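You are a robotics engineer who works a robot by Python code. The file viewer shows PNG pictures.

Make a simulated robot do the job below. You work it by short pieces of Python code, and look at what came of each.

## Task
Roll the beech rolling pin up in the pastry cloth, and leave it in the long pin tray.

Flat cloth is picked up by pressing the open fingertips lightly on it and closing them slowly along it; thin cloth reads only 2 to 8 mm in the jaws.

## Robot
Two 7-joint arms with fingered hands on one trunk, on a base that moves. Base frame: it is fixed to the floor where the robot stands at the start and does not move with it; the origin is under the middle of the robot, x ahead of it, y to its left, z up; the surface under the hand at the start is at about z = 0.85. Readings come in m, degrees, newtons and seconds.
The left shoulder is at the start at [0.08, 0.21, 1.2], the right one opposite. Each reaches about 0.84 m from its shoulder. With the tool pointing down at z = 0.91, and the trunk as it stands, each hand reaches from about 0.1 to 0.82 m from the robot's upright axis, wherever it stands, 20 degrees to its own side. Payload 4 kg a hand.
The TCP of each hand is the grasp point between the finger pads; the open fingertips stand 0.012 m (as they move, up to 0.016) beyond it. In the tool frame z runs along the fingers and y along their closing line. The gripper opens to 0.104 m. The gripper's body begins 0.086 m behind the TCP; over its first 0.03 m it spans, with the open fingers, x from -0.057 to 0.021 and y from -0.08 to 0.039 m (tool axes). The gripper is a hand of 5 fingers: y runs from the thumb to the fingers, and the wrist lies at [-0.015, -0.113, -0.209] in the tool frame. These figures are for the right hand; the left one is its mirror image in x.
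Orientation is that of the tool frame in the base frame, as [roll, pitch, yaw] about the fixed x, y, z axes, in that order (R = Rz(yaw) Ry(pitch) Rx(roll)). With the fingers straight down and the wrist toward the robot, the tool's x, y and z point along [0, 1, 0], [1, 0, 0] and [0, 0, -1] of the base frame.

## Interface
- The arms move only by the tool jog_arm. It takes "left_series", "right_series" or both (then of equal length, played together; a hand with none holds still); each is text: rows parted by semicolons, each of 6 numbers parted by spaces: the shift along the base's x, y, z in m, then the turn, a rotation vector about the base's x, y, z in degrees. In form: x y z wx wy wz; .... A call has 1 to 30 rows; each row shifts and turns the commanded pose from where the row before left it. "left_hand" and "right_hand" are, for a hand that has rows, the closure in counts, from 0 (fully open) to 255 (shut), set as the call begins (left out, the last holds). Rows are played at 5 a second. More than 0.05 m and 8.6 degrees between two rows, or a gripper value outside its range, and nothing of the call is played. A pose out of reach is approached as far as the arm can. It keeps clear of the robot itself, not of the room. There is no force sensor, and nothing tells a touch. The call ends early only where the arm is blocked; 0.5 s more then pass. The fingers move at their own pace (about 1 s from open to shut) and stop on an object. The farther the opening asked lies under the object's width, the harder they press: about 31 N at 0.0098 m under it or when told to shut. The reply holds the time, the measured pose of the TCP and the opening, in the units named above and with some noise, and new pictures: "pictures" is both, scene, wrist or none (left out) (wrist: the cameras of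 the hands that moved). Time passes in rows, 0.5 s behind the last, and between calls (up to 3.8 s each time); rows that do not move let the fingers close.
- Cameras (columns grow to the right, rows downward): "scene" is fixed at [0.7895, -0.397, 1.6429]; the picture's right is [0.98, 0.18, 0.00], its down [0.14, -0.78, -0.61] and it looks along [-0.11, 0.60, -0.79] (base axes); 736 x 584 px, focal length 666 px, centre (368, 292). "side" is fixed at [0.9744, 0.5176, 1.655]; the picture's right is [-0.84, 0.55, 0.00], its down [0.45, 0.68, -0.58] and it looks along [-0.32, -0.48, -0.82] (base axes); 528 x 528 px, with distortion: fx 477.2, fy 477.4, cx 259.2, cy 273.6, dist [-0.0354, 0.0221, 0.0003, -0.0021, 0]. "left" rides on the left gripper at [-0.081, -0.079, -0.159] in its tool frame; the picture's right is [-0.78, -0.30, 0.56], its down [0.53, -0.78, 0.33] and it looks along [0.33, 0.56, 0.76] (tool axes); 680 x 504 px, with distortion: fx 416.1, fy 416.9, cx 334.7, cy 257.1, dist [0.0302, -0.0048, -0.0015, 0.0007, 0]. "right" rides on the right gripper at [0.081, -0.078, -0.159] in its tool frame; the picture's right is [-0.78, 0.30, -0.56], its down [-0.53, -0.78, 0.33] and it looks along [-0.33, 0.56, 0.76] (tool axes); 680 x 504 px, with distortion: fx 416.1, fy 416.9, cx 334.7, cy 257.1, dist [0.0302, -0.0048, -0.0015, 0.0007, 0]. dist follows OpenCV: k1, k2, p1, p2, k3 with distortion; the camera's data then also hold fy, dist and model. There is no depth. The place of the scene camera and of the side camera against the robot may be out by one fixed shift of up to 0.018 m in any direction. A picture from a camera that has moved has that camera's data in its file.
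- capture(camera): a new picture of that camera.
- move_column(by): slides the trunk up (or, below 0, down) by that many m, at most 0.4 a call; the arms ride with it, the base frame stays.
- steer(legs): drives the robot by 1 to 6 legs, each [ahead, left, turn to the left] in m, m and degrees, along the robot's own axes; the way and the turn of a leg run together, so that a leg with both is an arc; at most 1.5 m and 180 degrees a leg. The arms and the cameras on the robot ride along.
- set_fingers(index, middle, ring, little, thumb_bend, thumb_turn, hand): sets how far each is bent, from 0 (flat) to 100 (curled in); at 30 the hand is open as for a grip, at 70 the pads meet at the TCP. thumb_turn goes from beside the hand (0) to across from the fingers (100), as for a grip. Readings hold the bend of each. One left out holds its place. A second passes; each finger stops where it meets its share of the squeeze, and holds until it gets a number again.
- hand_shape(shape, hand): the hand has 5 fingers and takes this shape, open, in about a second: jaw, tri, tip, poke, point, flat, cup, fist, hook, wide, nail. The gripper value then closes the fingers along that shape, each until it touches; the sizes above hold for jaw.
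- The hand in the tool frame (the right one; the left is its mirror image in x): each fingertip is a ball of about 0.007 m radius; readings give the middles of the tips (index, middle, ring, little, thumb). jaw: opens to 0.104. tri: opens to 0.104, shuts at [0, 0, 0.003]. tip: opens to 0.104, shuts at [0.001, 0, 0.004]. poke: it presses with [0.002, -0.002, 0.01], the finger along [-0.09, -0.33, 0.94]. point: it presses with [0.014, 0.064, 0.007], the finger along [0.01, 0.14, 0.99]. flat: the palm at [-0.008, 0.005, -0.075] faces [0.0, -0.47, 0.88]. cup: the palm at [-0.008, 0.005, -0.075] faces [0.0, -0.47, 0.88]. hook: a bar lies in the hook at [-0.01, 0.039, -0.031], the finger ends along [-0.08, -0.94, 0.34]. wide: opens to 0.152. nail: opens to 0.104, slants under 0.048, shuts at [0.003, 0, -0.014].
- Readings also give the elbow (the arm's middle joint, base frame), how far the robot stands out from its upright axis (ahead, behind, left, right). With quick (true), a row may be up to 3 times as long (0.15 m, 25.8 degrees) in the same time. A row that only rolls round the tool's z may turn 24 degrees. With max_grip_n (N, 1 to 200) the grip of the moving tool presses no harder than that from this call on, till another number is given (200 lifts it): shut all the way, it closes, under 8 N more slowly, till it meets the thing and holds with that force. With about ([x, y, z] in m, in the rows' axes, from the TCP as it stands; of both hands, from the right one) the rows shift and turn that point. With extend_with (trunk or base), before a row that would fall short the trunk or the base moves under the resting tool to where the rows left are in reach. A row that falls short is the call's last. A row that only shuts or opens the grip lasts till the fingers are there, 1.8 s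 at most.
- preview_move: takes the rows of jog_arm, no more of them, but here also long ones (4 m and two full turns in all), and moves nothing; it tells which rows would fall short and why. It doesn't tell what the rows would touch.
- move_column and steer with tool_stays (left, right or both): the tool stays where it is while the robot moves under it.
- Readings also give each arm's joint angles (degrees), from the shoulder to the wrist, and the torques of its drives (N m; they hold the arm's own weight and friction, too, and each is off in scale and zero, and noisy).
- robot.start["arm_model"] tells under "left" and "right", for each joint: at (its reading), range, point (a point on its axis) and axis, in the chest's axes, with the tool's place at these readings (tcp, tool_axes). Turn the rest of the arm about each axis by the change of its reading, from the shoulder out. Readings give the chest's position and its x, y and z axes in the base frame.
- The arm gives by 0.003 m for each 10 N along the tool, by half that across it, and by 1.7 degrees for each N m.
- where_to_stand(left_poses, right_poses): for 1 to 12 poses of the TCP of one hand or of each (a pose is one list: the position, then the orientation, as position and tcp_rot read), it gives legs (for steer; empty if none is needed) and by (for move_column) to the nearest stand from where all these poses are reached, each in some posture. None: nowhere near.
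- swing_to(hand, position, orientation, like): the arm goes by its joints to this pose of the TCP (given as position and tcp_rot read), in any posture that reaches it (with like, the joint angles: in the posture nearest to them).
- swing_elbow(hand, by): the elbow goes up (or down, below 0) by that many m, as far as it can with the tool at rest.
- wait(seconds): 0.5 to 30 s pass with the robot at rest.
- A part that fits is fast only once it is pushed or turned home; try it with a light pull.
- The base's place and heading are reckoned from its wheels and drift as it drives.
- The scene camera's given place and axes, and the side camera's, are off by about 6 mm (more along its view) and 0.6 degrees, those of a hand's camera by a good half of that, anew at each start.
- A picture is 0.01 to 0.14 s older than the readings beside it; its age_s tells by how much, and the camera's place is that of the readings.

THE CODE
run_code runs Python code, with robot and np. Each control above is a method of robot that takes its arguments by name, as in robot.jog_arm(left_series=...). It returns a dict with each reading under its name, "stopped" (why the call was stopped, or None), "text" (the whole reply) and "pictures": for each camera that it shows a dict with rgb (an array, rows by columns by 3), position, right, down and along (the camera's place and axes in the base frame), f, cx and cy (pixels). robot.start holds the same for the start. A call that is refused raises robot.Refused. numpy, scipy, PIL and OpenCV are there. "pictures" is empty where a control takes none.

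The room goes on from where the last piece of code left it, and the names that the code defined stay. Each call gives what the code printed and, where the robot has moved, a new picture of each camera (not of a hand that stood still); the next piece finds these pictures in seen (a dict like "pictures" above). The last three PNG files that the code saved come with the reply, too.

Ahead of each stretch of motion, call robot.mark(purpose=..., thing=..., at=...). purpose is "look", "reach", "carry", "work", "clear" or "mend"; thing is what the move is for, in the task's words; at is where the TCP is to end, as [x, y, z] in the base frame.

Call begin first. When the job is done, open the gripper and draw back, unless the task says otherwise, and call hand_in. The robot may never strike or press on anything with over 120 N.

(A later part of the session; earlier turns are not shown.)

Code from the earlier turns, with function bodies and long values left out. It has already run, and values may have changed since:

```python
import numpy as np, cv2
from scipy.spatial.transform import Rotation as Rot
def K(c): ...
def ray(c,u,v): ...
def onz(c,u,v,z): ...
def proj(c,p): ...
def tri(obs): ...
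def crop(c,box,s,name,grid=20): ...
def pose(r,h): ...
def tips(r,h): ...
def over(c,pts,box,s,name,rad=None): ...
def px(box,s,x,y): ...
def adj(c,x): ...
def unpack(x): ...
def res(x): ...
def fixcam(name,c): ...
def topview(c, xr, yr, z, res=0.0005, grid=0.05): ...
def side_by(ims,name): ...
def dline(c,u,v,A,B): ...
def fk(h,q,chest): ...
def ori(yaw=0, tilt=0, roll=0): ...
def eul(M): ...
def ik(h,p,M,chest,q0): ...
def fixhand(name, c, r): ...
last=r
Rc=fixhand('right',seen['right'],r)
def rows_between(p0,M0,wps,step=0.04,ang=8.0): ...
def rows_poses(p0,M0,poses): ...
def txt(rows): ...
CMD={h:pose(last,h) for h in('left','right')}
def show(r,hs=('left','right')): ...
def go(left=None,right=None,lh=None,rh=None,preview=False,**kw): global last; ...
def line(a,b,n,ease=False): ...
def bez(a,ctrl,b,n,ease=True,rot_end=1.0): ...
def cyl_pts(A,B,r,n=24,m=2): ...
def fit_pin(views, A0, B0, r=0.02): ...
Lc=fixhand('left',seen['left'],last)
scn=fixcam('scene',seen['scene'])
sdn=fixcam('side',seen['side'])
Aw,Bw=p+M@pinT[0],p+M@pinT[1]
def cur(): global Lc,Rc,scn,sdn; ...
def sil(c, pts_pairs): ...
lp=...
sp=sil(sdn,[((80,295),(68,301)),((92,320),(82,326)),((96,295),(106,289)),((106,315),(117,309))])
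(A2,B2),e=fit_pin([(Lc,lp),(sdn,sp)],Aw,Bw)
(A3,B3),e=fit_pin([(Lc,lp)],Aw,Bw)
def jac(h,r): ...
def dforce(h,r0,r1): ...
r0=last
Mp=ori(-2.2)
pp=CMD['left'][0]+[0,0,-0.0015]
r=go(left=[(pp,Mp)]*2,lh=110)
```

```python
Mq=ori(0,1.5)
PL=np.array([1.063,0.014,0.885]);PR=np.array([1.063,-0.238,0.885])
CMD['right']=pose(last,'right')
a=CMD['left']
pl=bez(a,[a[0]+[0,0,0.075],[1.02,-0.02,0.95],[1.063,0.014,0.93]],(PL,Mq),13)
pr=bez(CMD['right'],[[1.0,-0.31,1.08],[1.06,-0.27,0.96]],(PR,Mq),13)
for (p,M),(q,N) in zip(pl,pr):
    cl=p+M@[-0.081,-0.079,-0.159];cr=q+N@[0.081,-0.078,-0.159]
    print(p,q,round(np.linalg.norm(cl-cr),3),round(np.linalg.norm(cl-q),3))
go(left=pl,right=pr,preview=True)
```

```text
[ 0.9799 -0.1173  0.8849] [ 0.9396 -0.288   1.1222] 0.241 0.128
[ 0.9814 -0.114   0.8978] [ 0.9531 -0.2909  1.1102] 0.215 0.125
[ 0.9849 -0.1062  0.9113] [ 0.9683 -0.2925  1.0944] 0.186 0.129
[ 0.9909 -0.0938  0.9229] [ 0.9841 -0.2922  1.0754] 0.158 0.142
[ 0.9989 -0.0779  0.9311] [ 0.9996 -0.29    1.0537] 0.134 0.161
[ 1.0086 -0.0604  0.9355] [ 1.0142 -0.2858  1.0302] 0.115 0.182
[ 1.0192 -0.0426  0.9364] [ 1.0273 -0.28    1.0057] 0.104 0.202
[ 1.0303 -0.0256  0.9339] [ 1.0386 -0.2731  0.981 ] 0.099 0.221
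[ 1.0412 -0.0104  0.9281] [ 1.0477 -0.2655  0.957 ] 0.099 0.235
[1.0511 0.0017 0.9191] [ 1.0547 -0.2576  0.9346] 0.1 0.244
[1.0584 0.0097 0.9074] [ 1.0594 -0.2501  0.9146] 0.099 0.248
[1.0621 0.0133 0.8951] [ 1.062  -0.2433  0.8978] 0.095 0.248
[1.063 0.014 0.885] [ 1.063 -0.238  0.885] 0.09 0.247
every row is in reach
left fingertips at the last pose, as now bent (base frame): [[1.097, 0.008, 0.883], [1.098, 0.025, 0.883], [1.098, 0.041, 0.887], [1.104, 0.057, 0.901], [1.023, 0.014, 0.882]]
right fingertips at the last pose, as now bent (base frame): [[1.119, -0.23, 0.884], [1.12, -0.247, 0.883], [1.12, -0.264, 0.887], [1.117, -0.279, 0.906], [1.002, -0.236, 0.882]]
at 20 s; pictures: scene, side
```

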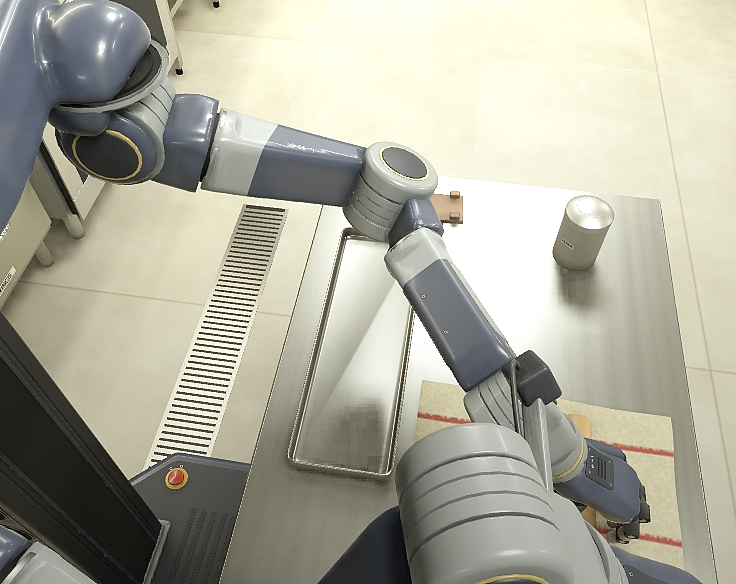

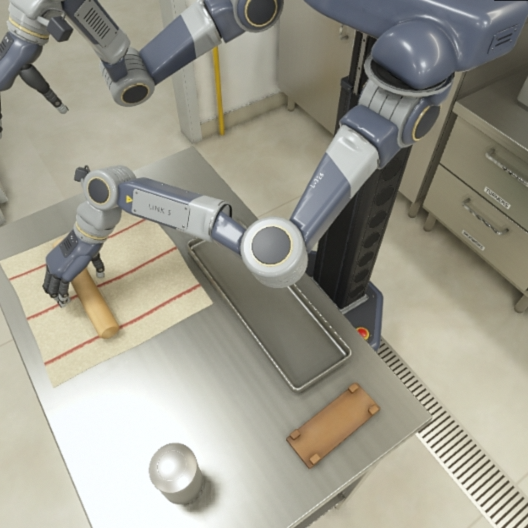

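```python
robot.mark(purpose='reach',thing='pastry cloth',at=[1.063,0.014,0.86])
r=go(left=pl,right=pr,lh=110,rh=135);show(r);print(r['left_fingertips'],r['right_fingertips'])
```

```text
t 23.5 stopped None chest [0.3637, -0.1083, 1.1988]
left [1.0606, 0.0153, 0.8854] [178.6, -0.1, 90.1] gap 0.0606 elbow [0.6977, 0.2076, 1.0892] 
   q [19.1, 69.7, -76.2, 55.1, 41.2, -57.9, 41.1] tq [0.72, 18.06, 5.59, 2.49, -0.4, 0.65, -0.01] 
   bend [47.0, 47.0, 48.0, 47.0, 46.0, 100.0]
right [1.0603, -0.2352, 0.8848] [178.8, 0.0, 90.1] gap 0.0492 elbow [0.6692, -0.3576, 1.0052] 
   q [6.2, 53.8, -31.2, 54.9, 12.4, -66.6, 20.6] tq [0.14, 10.87, 1.52, 4.84, -0.43, 0.78, 0.01] 
   bend [51.0, 51.0, 51.0, 51.0, 50.0, 100.0]
[[-0.007, 0.0352, 0.0043], [0.0117, 0.0372, 0.0038], [0.0266, 0.0378, -0.0009], [0.0429, 0.0394, -0.0121], [-0.0003, -0.0385, 0.0021]] [[0.0057, 0.0307, 0.0046], [-0.0107, 0.0315, 0.0042], [-0.0271, 0.0323, 0.0008], [-0.0419, 0.0345, -0.0126], [-0.0003, -0.033, 0.0036]]
at 24 s; pictures: scene, right, left, side
```

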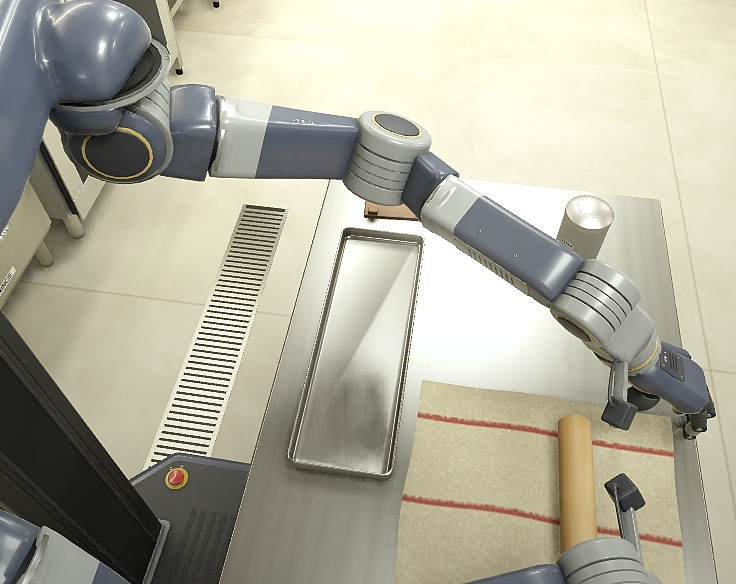

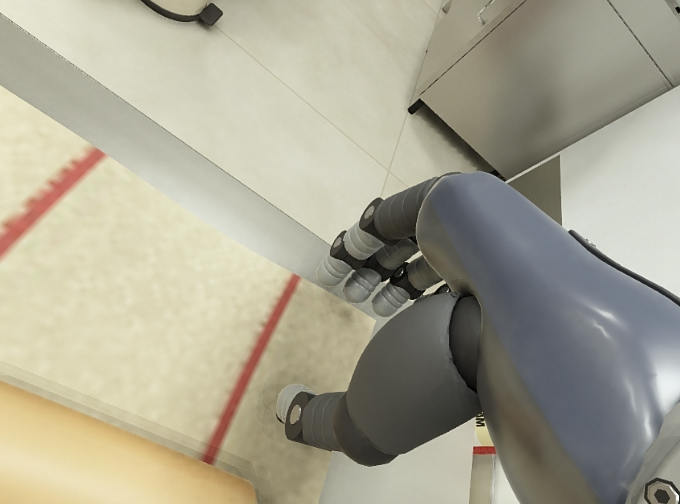

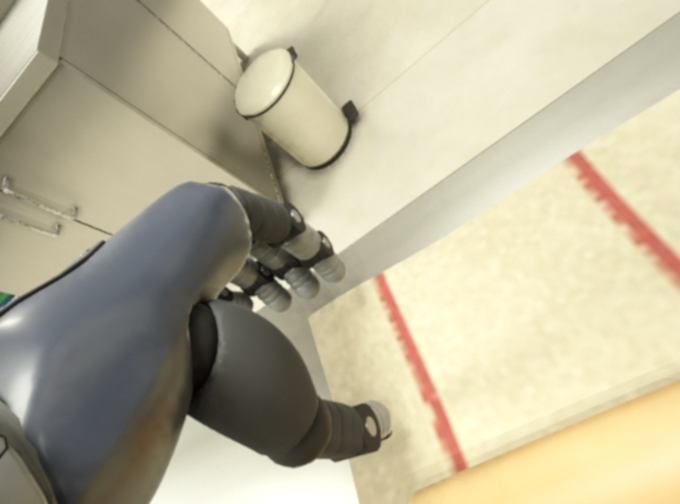

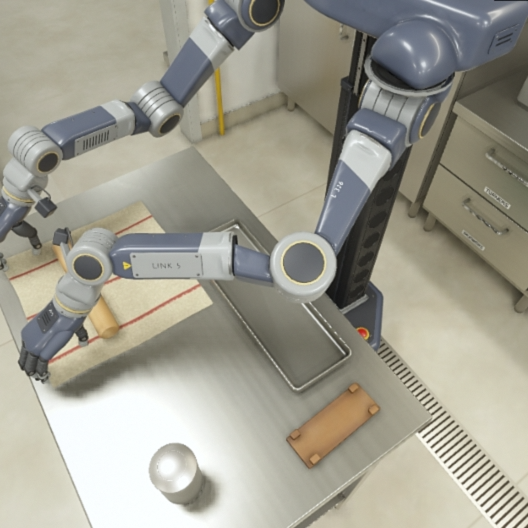

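```python
cur()
print('s2f',tri([(Lc,576,153.5),(Rc,99.5,149.5)]))
for z in (0.847,0.850,0.853):
    print(z,'L',onz(Lc,576,153.5,z),onz(Lc,378.5,273.5,z),onz(Lc,308.5,316,z),'R',onz(Rc,99.5,149.5,z),onz(Rc,296,275,z),onz(Rc,375,320,z))
side_by([topview(Lc,(0.93,1.15),(-0.2,0.1),0.8505,0.0004),topview(Rc,(0.93,1.15),(-0.32,-0.02),0.8505,0.0004)],'a.png')
side_by([topview(scn,(0.75,1.15),(-0.2,0.1),0.871,0.0005),topview(sdn,(0.75,1.15),(-0.32,0.1),0.871,0.0005)],'b.png')
print(tips(last,'left'),tips(last,'right'))
```

```text
s2f (array([ 1.0916, -0.1114,  0.8589]), [0.0005, 0.0005])
0.847 L [ 1.0983 -0.1142  0.847 ] [ 1.1017 -0.0021  0.847 ] [1.1033 0.0501 0.847 ] R [ 1.0996 -0.1085  0.847 ] [ 1.1004 -0.2222  0.847 ] [ 1.1043 -0.2813  0.847 ]
0.85 L [ 1.0965 -0.1135  0.85  ] [ 1.0998 -0.0031  0.85  ] [1.1014 0.0483 0.85  ] R [ 1.0977 -0.1092  0.85  ] [ 1.0985 -0.2212  0.85  ] [ 1.1023 -0.2793  0.85  ]
0.853 L [ 1.0946 -0.1128  0.853 ] [ 1.0979 -0.0042  0.853 ] [1.0995 0.0464 0.853 ] R [ 1.0958 -0.1099  0.853 ] [ 1.0966 -0.2201  0.853 ] [ 1.1003 -0.2773  0.853 ]
[[1.0959 0.0084 0.8819]
 [1.0979 0.0271 0.8825]
 [1.0983 0.042  0.8873]
 [1.0996 0.0582 0.8985]
 [1.0222 0.0149 0.8824]] [[ 1.0911 -0.2294  0.8808]
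 [ 1.0919 -0.2458  0.8813]
 [ 1.0927 -0.2622  0.8847]
 [ 1.0946 -0.277   0.8981]
 [ 1.0274 -0.2356  0.8805]]
at 24 s; pictures: a.png, b.png
```

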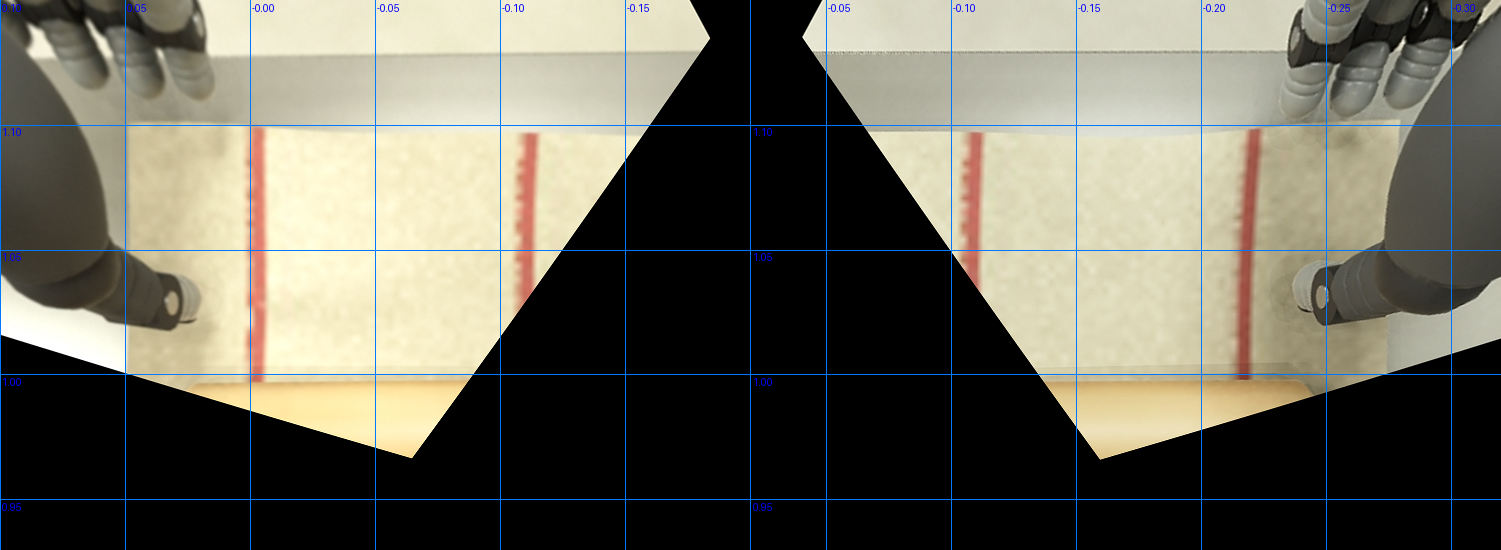

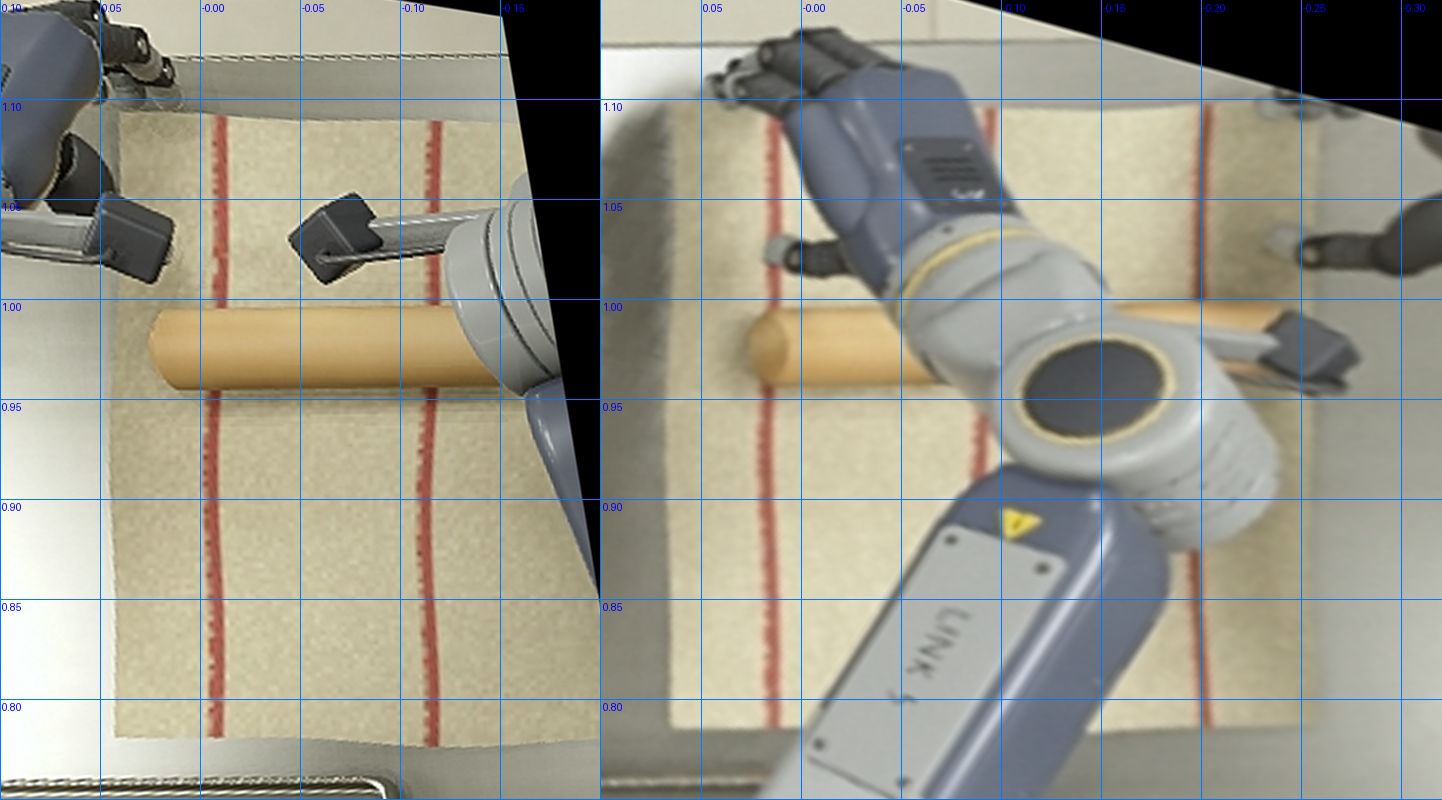

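```python
rA=last
PL=np.array([1.063,0.013,0.865]);PR=np.array([1.063,-0.239,0.865])
r=go(left=line(CMD['left'],(PL,Mq),4,True),right=line(CMD['right'],(PR,Mq),4,True),lh=135,rh=135)
def st(r,r0):
    for h in('left','right'): print(h,r[h+'_position'],r[h+'_tcp_rot'],'gap',r[h+'_finger_gap'],r[h+'_bend'],'F',dforce(h,r0,r))
st(r,rA)
for i in range(4):
    F={h:dforce(h,rA,last)[2] for h in('left','right')}
    if min(F.values())>4.5: break
    nl=CMD['left'][0]-[0,0,0.002*(F['left']<=4.5)];nr=CMD['right'][0]-[0,0,0.002*(F['right']<=4.5)]
    r=go(left=[(nl,Mq)],right=[(nr,Mq)]);print(nl[2],nr[2]);st(r,rA)
```

```text
left [1.0613, 0.0143, 0.8657] [178.6, -0.1, 90.1] gap 0.0483 [51.0, 51.0, 51.0, 51.0, 51.0, 100.0] F [-0.7893  0.3373  1.0578]
right [1.0593, -0.2364, 0.8649] [178.8, 0.0, 90.1] gap 0.0492 [51.0, 51.0, 51.0, 51.0, 50.0, 100.0] F [-0.6187 -0.3863  0.981 ]
0.863 0.863
left [1.0618, 0.014, 0.8638] [178.6, -0.1, 90.1] gap 0.0483 [51.0, 51.0, 51.0, 51.0, 51.0, 100.0] F [-0.9047  0.3118  1.1365]
right [1.0616, -0.2367, 0.8643] [178.8, 0.0, 90.1] gap 0.0492 [51.0, 51.0, 51.0, 51.0, 50.0, 100.0] F [-1.1215 -0.5042  1.0981]
0.861 0.861
left [1.0608, 0.0147, 0.8633] [178.6, -0.1, 90.1] gap 0.0483 [51.0, 51.0, 51.0, 51.0, 51.0, 100.0] F [-0.5202  0.4463  2.1647]
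right [1.0598, -0.2374, 0.8642] [178.8, 0.0, 90.1] gap 0.0492 [51.0, 51.0, 51.0, 51.0, 50.0, 100.0] F [ 0.4175 -0.6175  1.2848]
0.859 0.859
left [1.0606, 0.0148, 0.8632] [178.6, -0.1, 90.1] gap 0.0483 [51.0, 51.0, 51.0, 51.0, 51.0, 100.0] F [-1.2027  0.8056  4.2873]
right [1.0599, -0.2373, 0.8647] [178.8, 0.0, 90.1] gap 0.0492 [51.0, 51.0, 51.0, 51.0, 52.0, 100.0] F [ 0.1111 -0.5004  4.0629]
0.857 0.857
left [1.0603, 0.0143, 0.8629] [178.6, -0.1, 90.0] gap 0.0485 [51.0, 51.0, 51.0, 51.0, 50.0, 100.0] F [-0.5933  0.6862  6.4541]
right [1.0598, -0.2371, 0.8645] [178.9, -0.2, 90.1] gap 0.0492 [51.0, 51.0, 51.0, 51.0, 53.0, 100.0] F [-0.8803 -0.0066  6.7608]
at 27 s; pictures: scene, right, left, side
```

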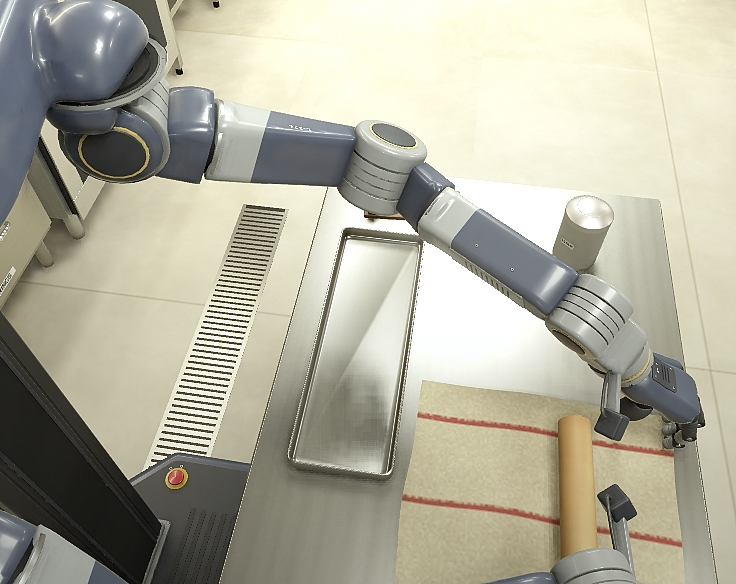

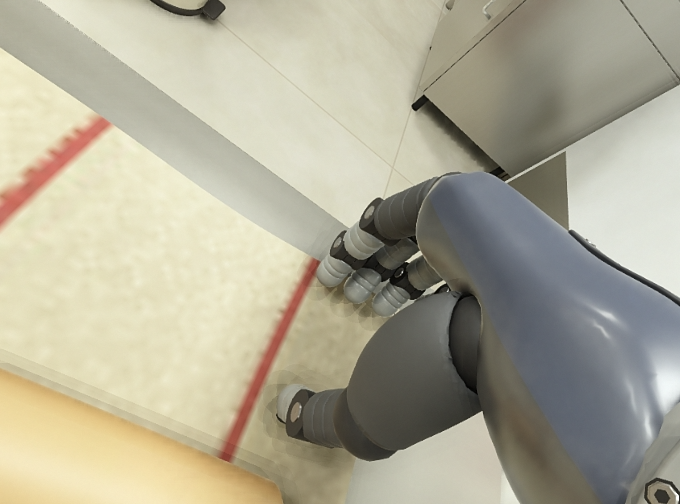

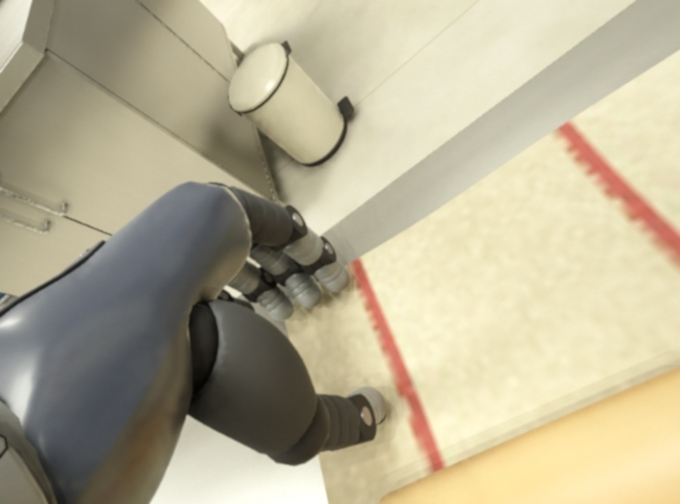

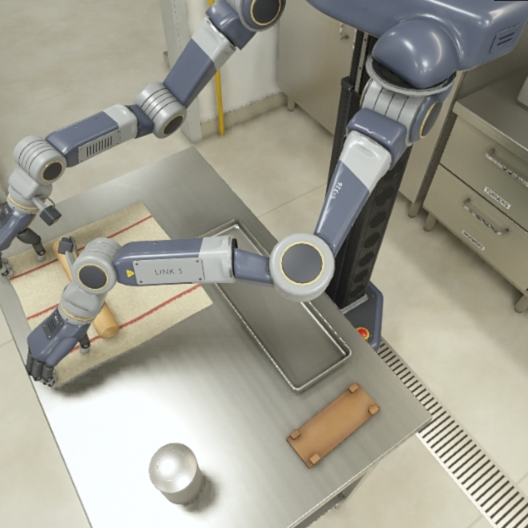

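```python
robot.mark(purpose='work',thing='pastry cloth',at=[1.06,0.014,0.863])
r=go(left=[CMD['left']]*3,right=[CMD['right']]*3,lh=255,rh=255,max_grip_n=7.5);st(r,rA);print(r['time'],r['left_fingertips'],r['right_fingertips'])
```

```text
left [1.0604, 0.0127, 0.8638] [178.4, 0.0, 89.9] gap 0.0 [70.0, 71.0, 72.0, 72.0, 70.0, 100.0] F [-3.6668 -0.0827  9.2269]
right [1.0599, -0.2372, 0.8645] [178.6, -0.1, 90.1] gap 0.0002 [71.0, 72.0, 72.0, 72.0, 69.0, 100.0] F [-1.4556  0.8533  5.8269]
29.4 [[-0.007, 0.0029, 0.0039], [0.0109, 0.0, 0.0052], [0.0281, -0.0006, 0.0002], [0.0413, 0.0026, -0.0111], [-0.0004, -0.0071, 0.0037]] [[0.0062, -0.0014, 0.0035], [-0.0107, -0.0003, 0.0045], [-0.0267, -0.0002, 0.0012], [-0.0424, 0.0018, -0.0121], [-0.0004, -0.0109, 0.0037]]
at 30 s; pictures: scene, right, left, side
```

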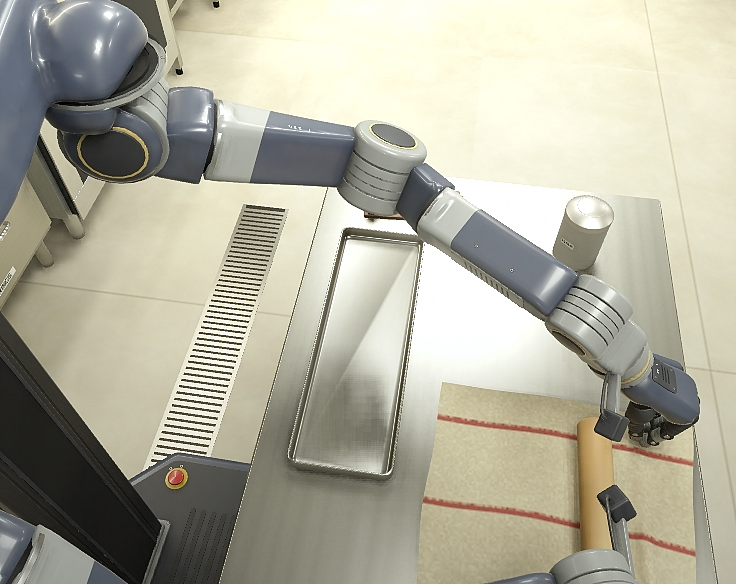

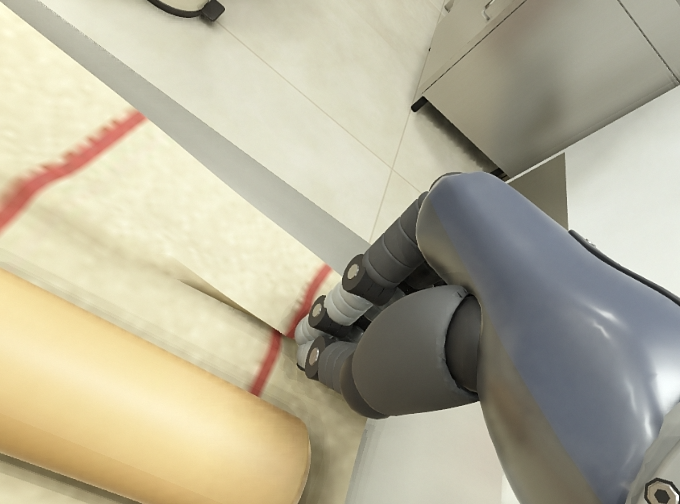

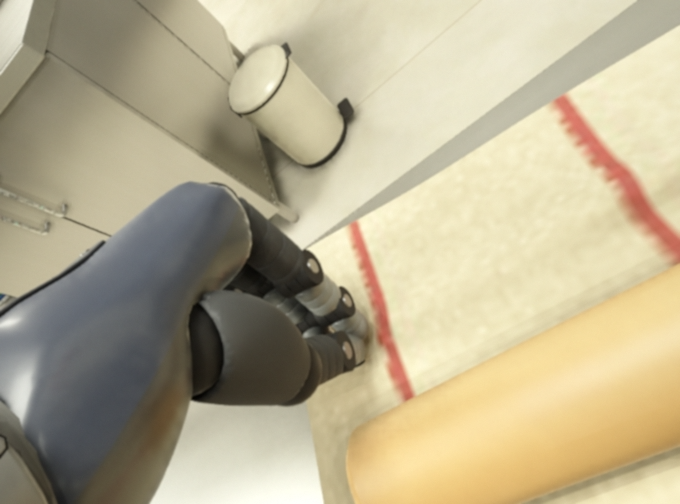

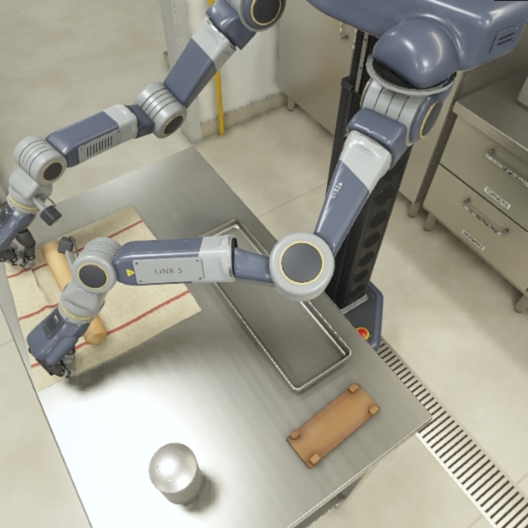

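```python
cur()
crop(Rc,(130,200,430,450),5,'a.png')
crop(Lc,(230,180,530,430),5,'b.png')
side_by([topview(scn,(0.75,1.16),(-0.2,0.1),0.8505,0.0005),topview(Lc,(0.95,1.16),(-0.2,0.1),0.8505,0.0005),topview(Rc,(0.95,1.16),(-0.32,-0.02),0.8505,0.0005)],'c.png')
```

```text
at 30 s; pictures: a.png, b.png, c.png
```

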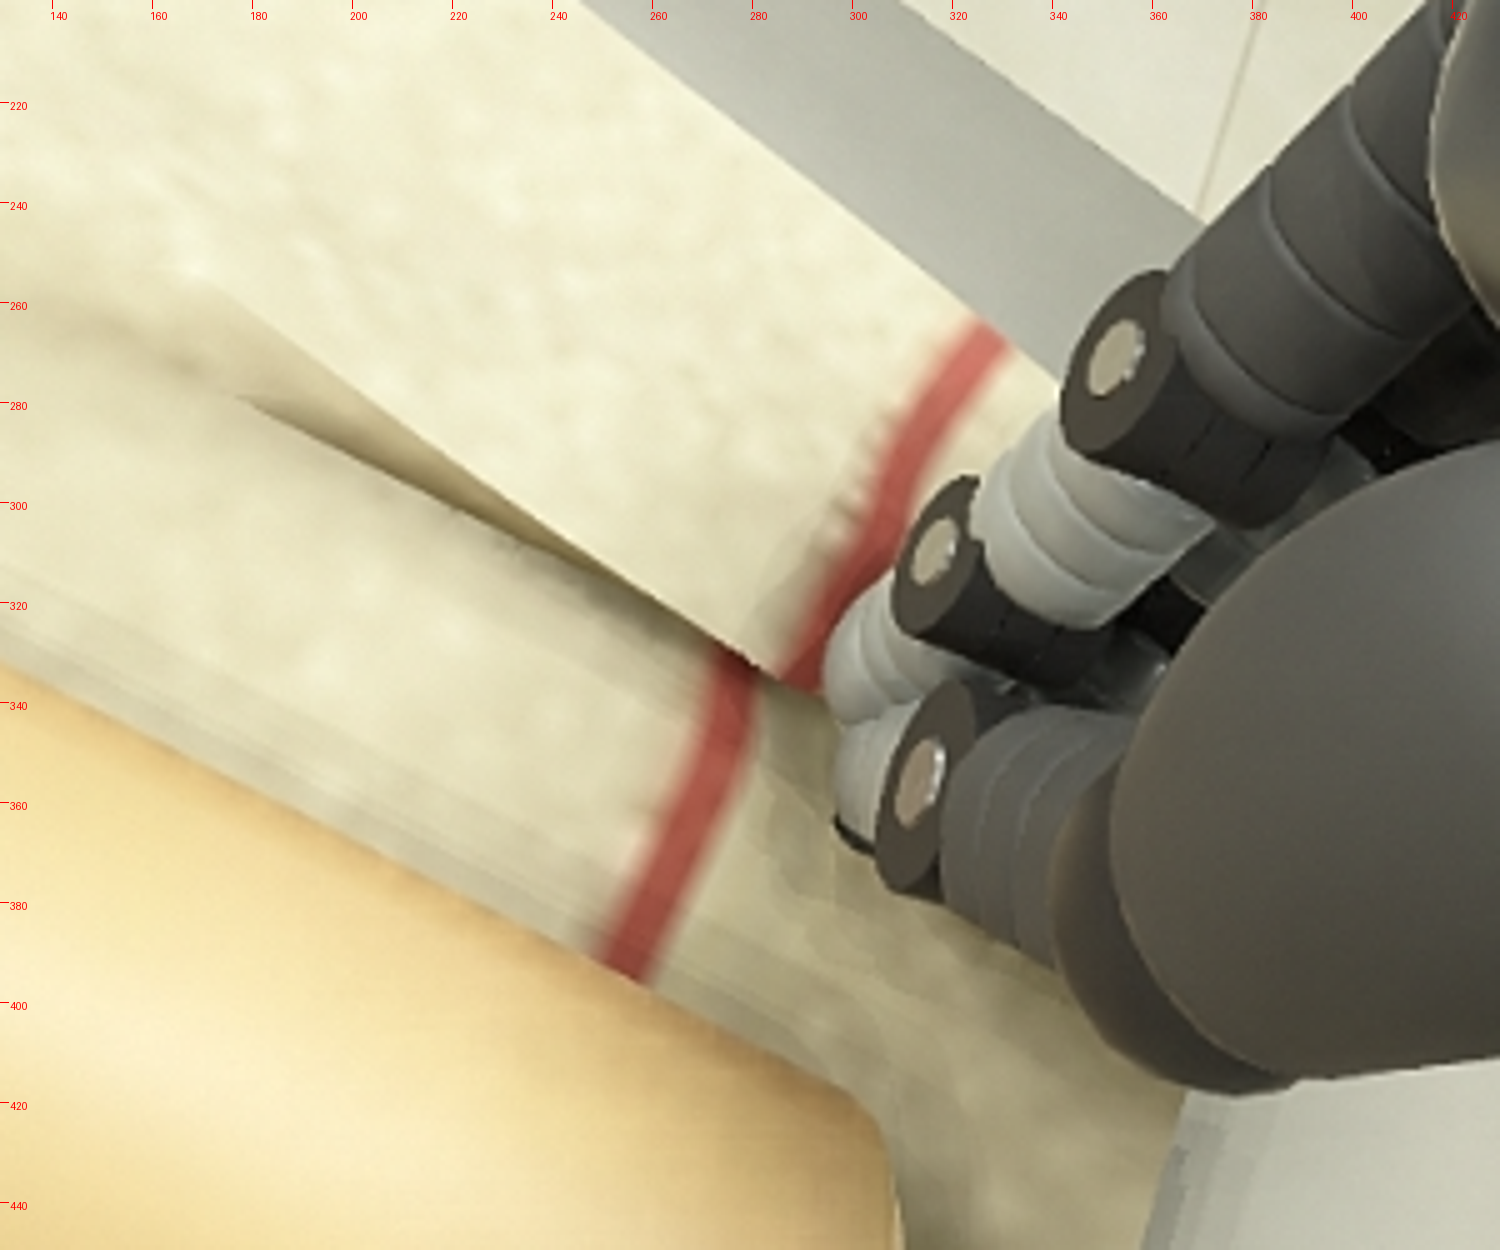

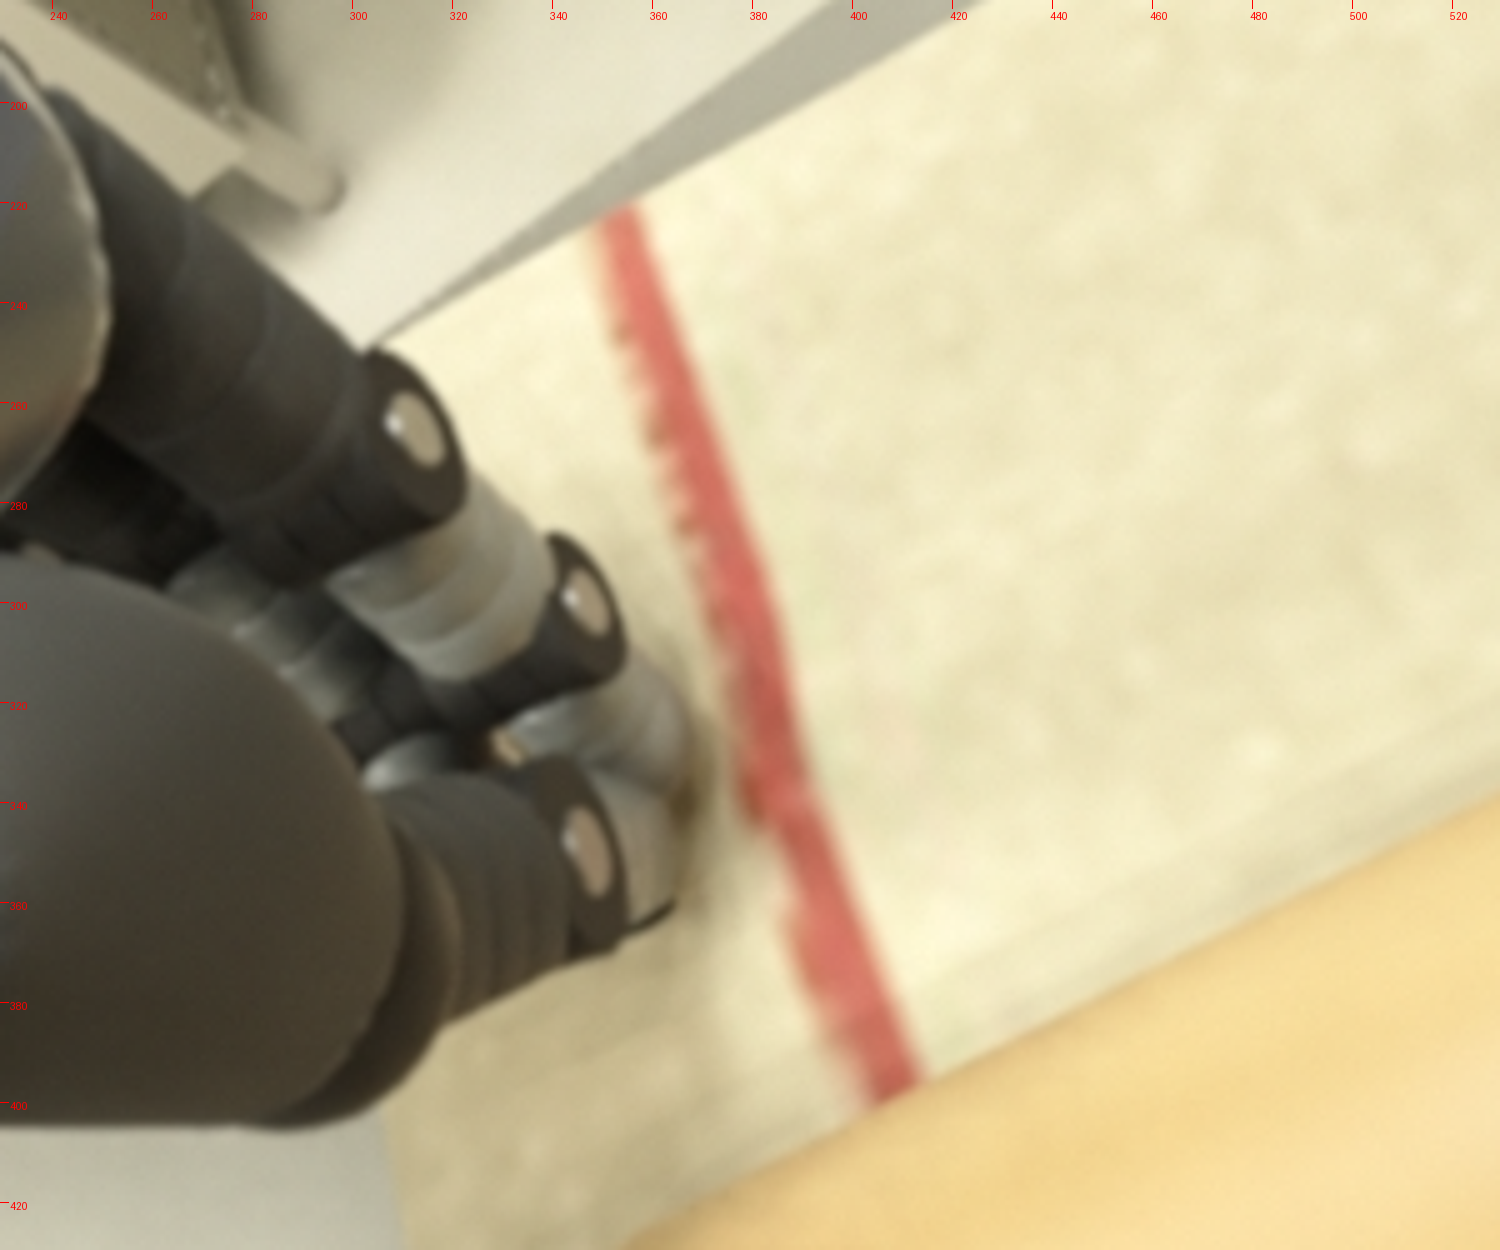

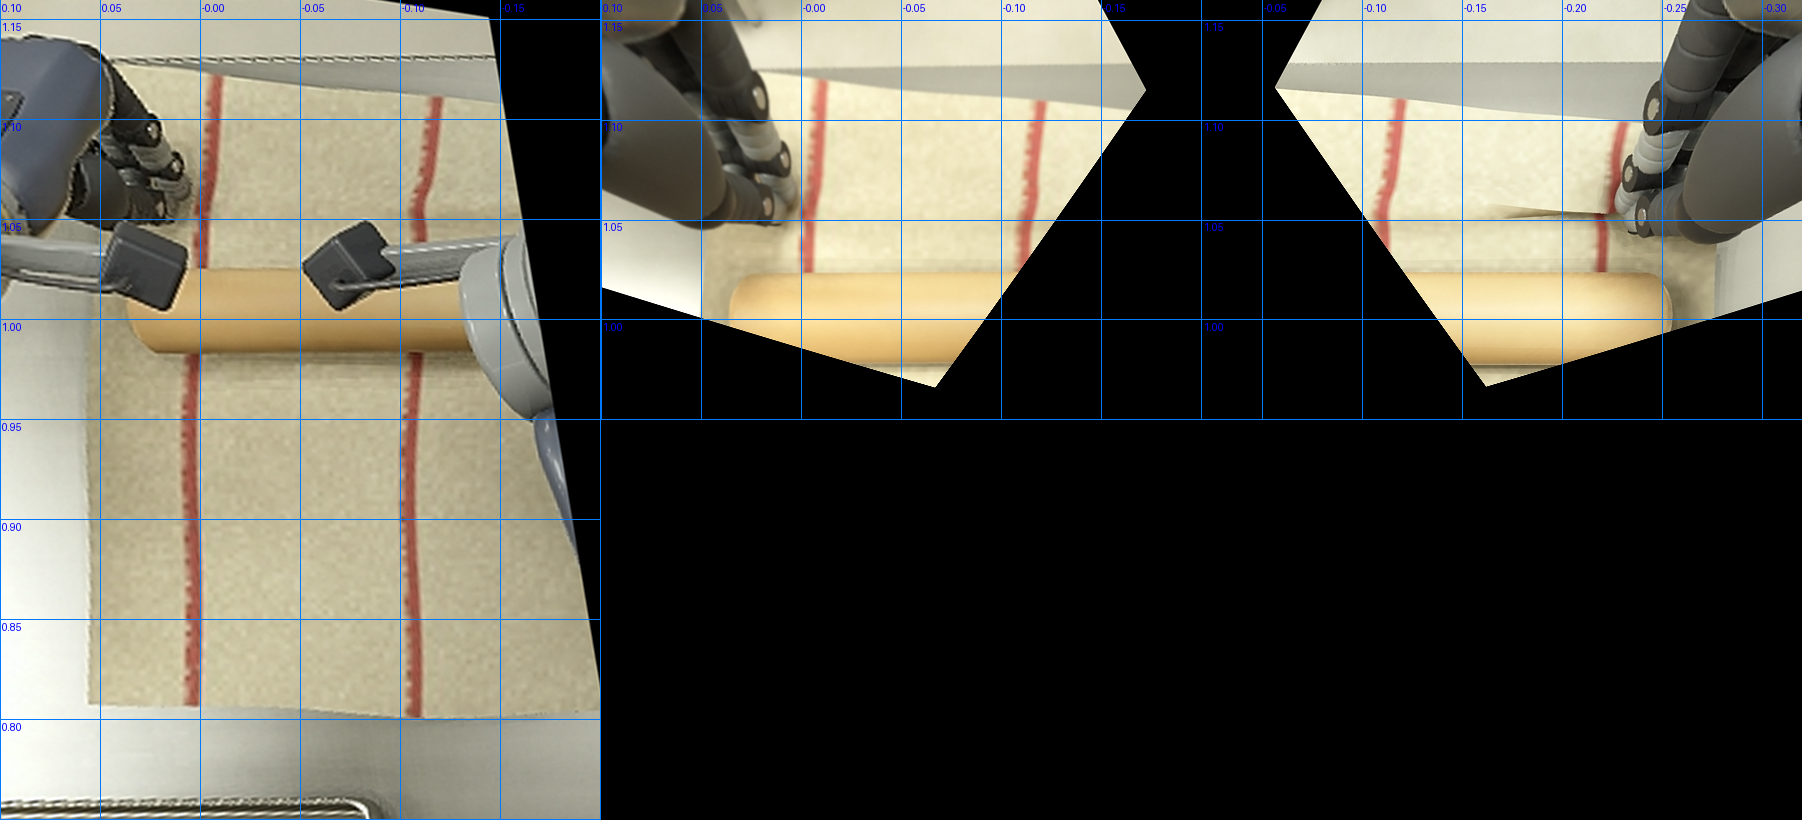

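```python
robot.mark(purpose='mend',thing='pastry cloth',at=[1.076,-0.239,0.863])
Mq=ori(0,-0.8)
pr=CMD['right'][0]+[0.013,0,0]
r=go(right=line(CMD['right'],(pr,Mq),2)+[(pr,Mq)],rh=187,max_grip_n=30);st(r,rA);print(r['right_fingertips'])
```

```text
left [1.0613, 0.013, 0.862] [178.4, -0.1, 89.9] gap 0.0 [70.0, 72.0, 72.0, 72.0, 70.0, 100.0] F [-1.3855 -0.5027  6.8513]
right [1.0746, -0.2381, 0.8614] [-179.6, 0.1, 90.1] gap 0.0376 [55.0, 58.0, 59.0, 59.0, 57.0, 100.0] F [ 0.6642 -0.4015  3.8911]
[[0.0055, 0.0286, 0.0024], [-0.0109, 0.0237, 0.003], [-0.027, 0.0209, 0.0009], [-0.0429, 0.0227, -0.0118], [0.0004, -0.0222, 0.0014]]
at 31 s; pictures: scene, right, side
```

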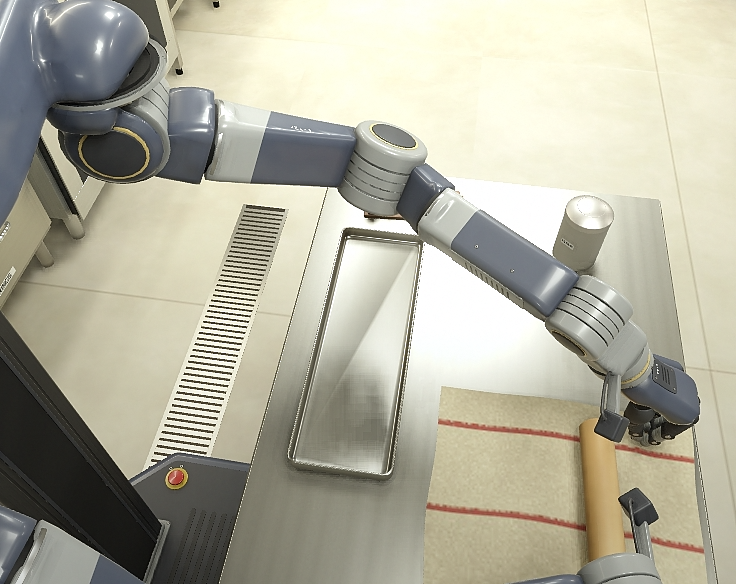

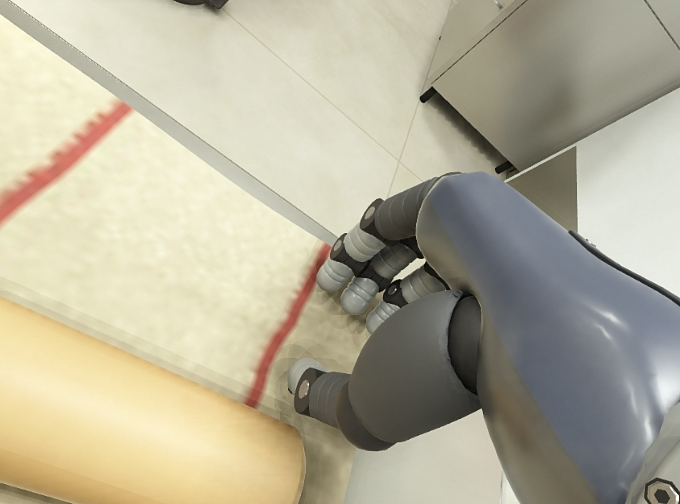

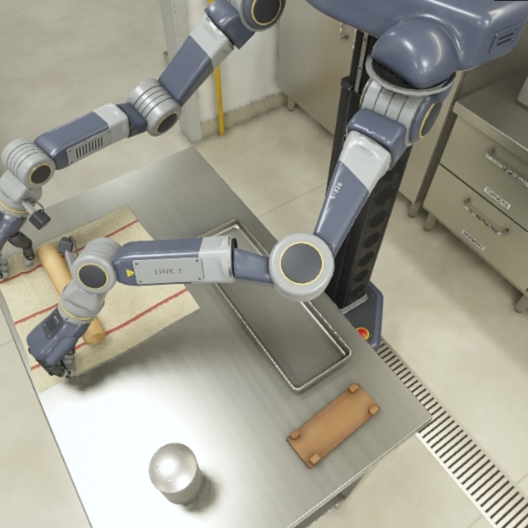

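```python
cur()
Lc=fixhand('left',robot.capture(camera='left')['pictures']['left'],last)
side_by([topview(scn,(0.75,1.16),(-0.2,0.1),0.8505,0.0005),topview(Lc,(0.95,1.16),(-0.2,0.1),0.8505,0.0005),topview(Rc,(0.95,1.16),(-0.32,-0.02),0.8505,0.0005)],'a.png')
side_by([topview(sdn,(0.75,1.16),(-0.33,0.1),0.8505,0.0005),topview(Lc,(0.95,1.16),(-0.2,0.1),0.871,0.0005),topview(Rc,(0.95,1.16),(-0.32,-0.02),0.871,0.0005)],'b.png')
```

```text
at 32 s; pictures: a.png
```

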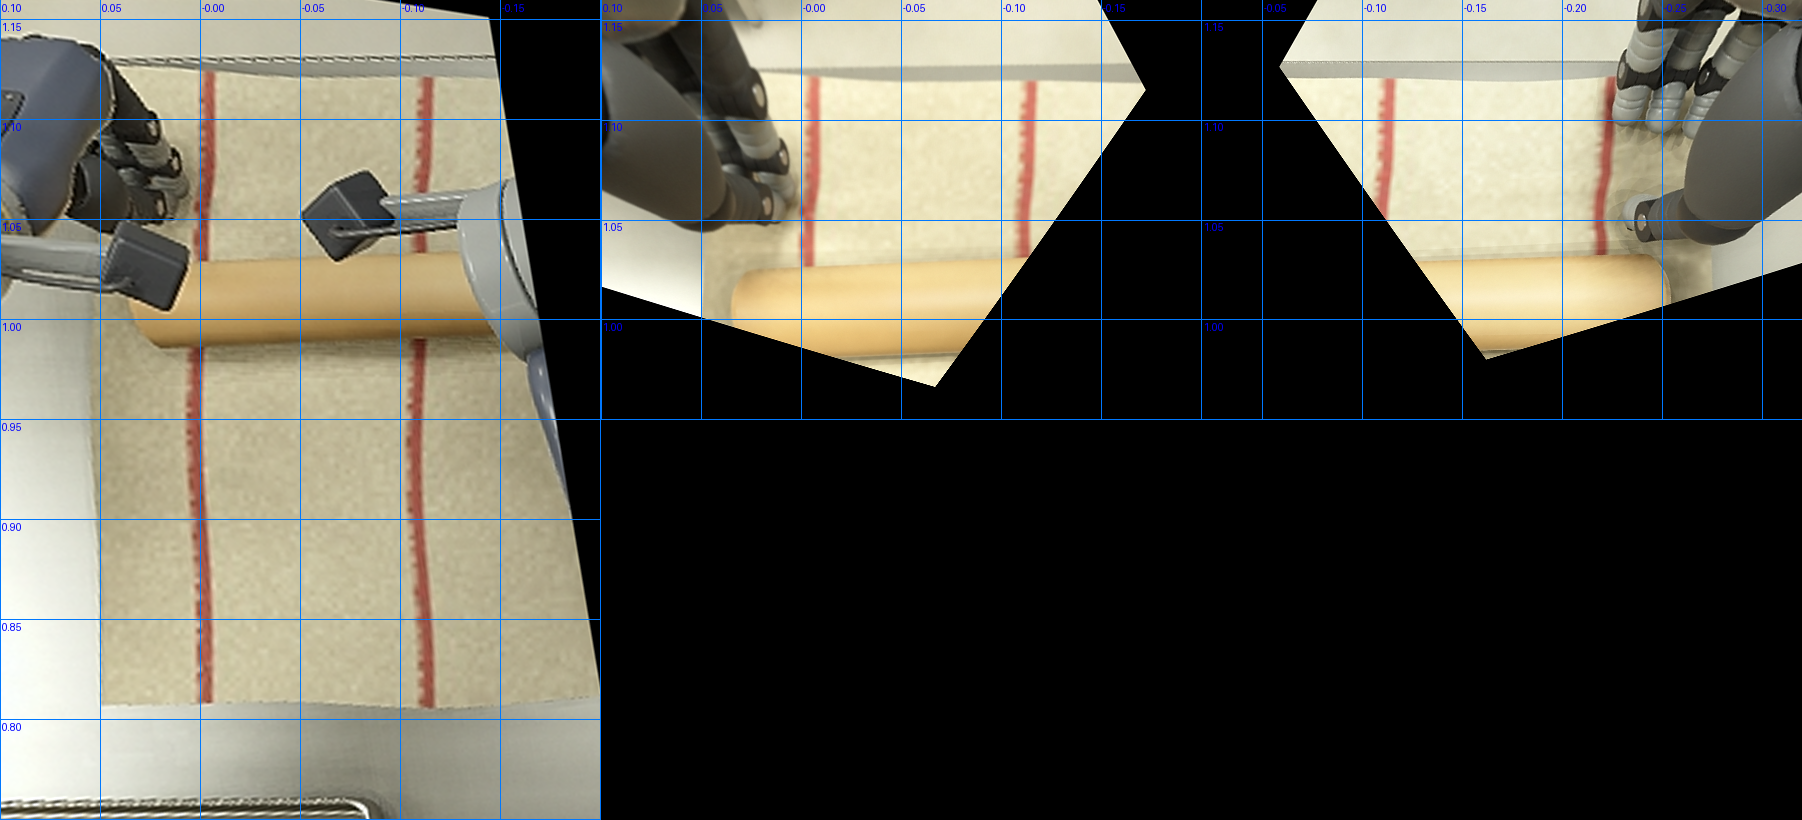

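```python
robot.mark(purpose='mend',thing='pastry cloth',at=[1.086,0.012,0.862])
ul=np.array([1.088,0.011,0.877]);ur=np.array([1.088,-0.240,0.877])
a,b=CMD['left'],CMD['right']
r=go(left=[(a[0]+[0,0,0.012],a[1]),(a[0]+[0.008,0,0.02],Mq),(ul,Mq)],right=[(b[0]+[0,0,0.012],Mq),(b[0]+[0.004,0,0.02],Mq),(ur,Mq)])
rB=r
dl=np.array([1.088,0.011,0.8525]);dr=np.array([1.088,-0.240,0.8525])
r=go(left=[(ul,Mq)]*2+line((ul,Mq),(dl,Mq),4,True),right=[(ur,Mq)]*2+line((ur,Mq),(dr,Mq),4,True),lh=138,rh=138,max_grip_n=30);st(r,rA);print(tips(r,'left'),tips(r,'right'))
```

```text
left [1.0871, 0.0101, 0.8618] [179.8, 0.3, 89.8] gap 0.0475 [52.0, 53.0, 52.0, 51.0, 51.0, 100.0] F [ 0.0328  0.4025 12.1304]
right [1.0864, -0.2383, 0.8619] [179.9, 0.1, 90.2] gap 0.0474 [52.0, 52.0, 51.0, 52.0, 52.0, 100.0] F [ 0.4756 -1.2828  8.7981]
[[1.1168 0.0049 0.8581]
 [1.1168 0.021  0.8589]
 [1.1182 0.0384 0.8615]
 [1.1201 0.0534 0.8736]
 [1.0554 0.01   0.8589]] [[ 1.1179 -0.2323  0.8579]
 [ 1.1176 -0.2493  0.8576]
 [ 1.1179 -0.2651  0.8609]
 [ 1.1194 -0.2816  0.8745]
 [ 1.054  -0.2397  0.8578]]
at 37 s; pictures: scene, right, left, side
```

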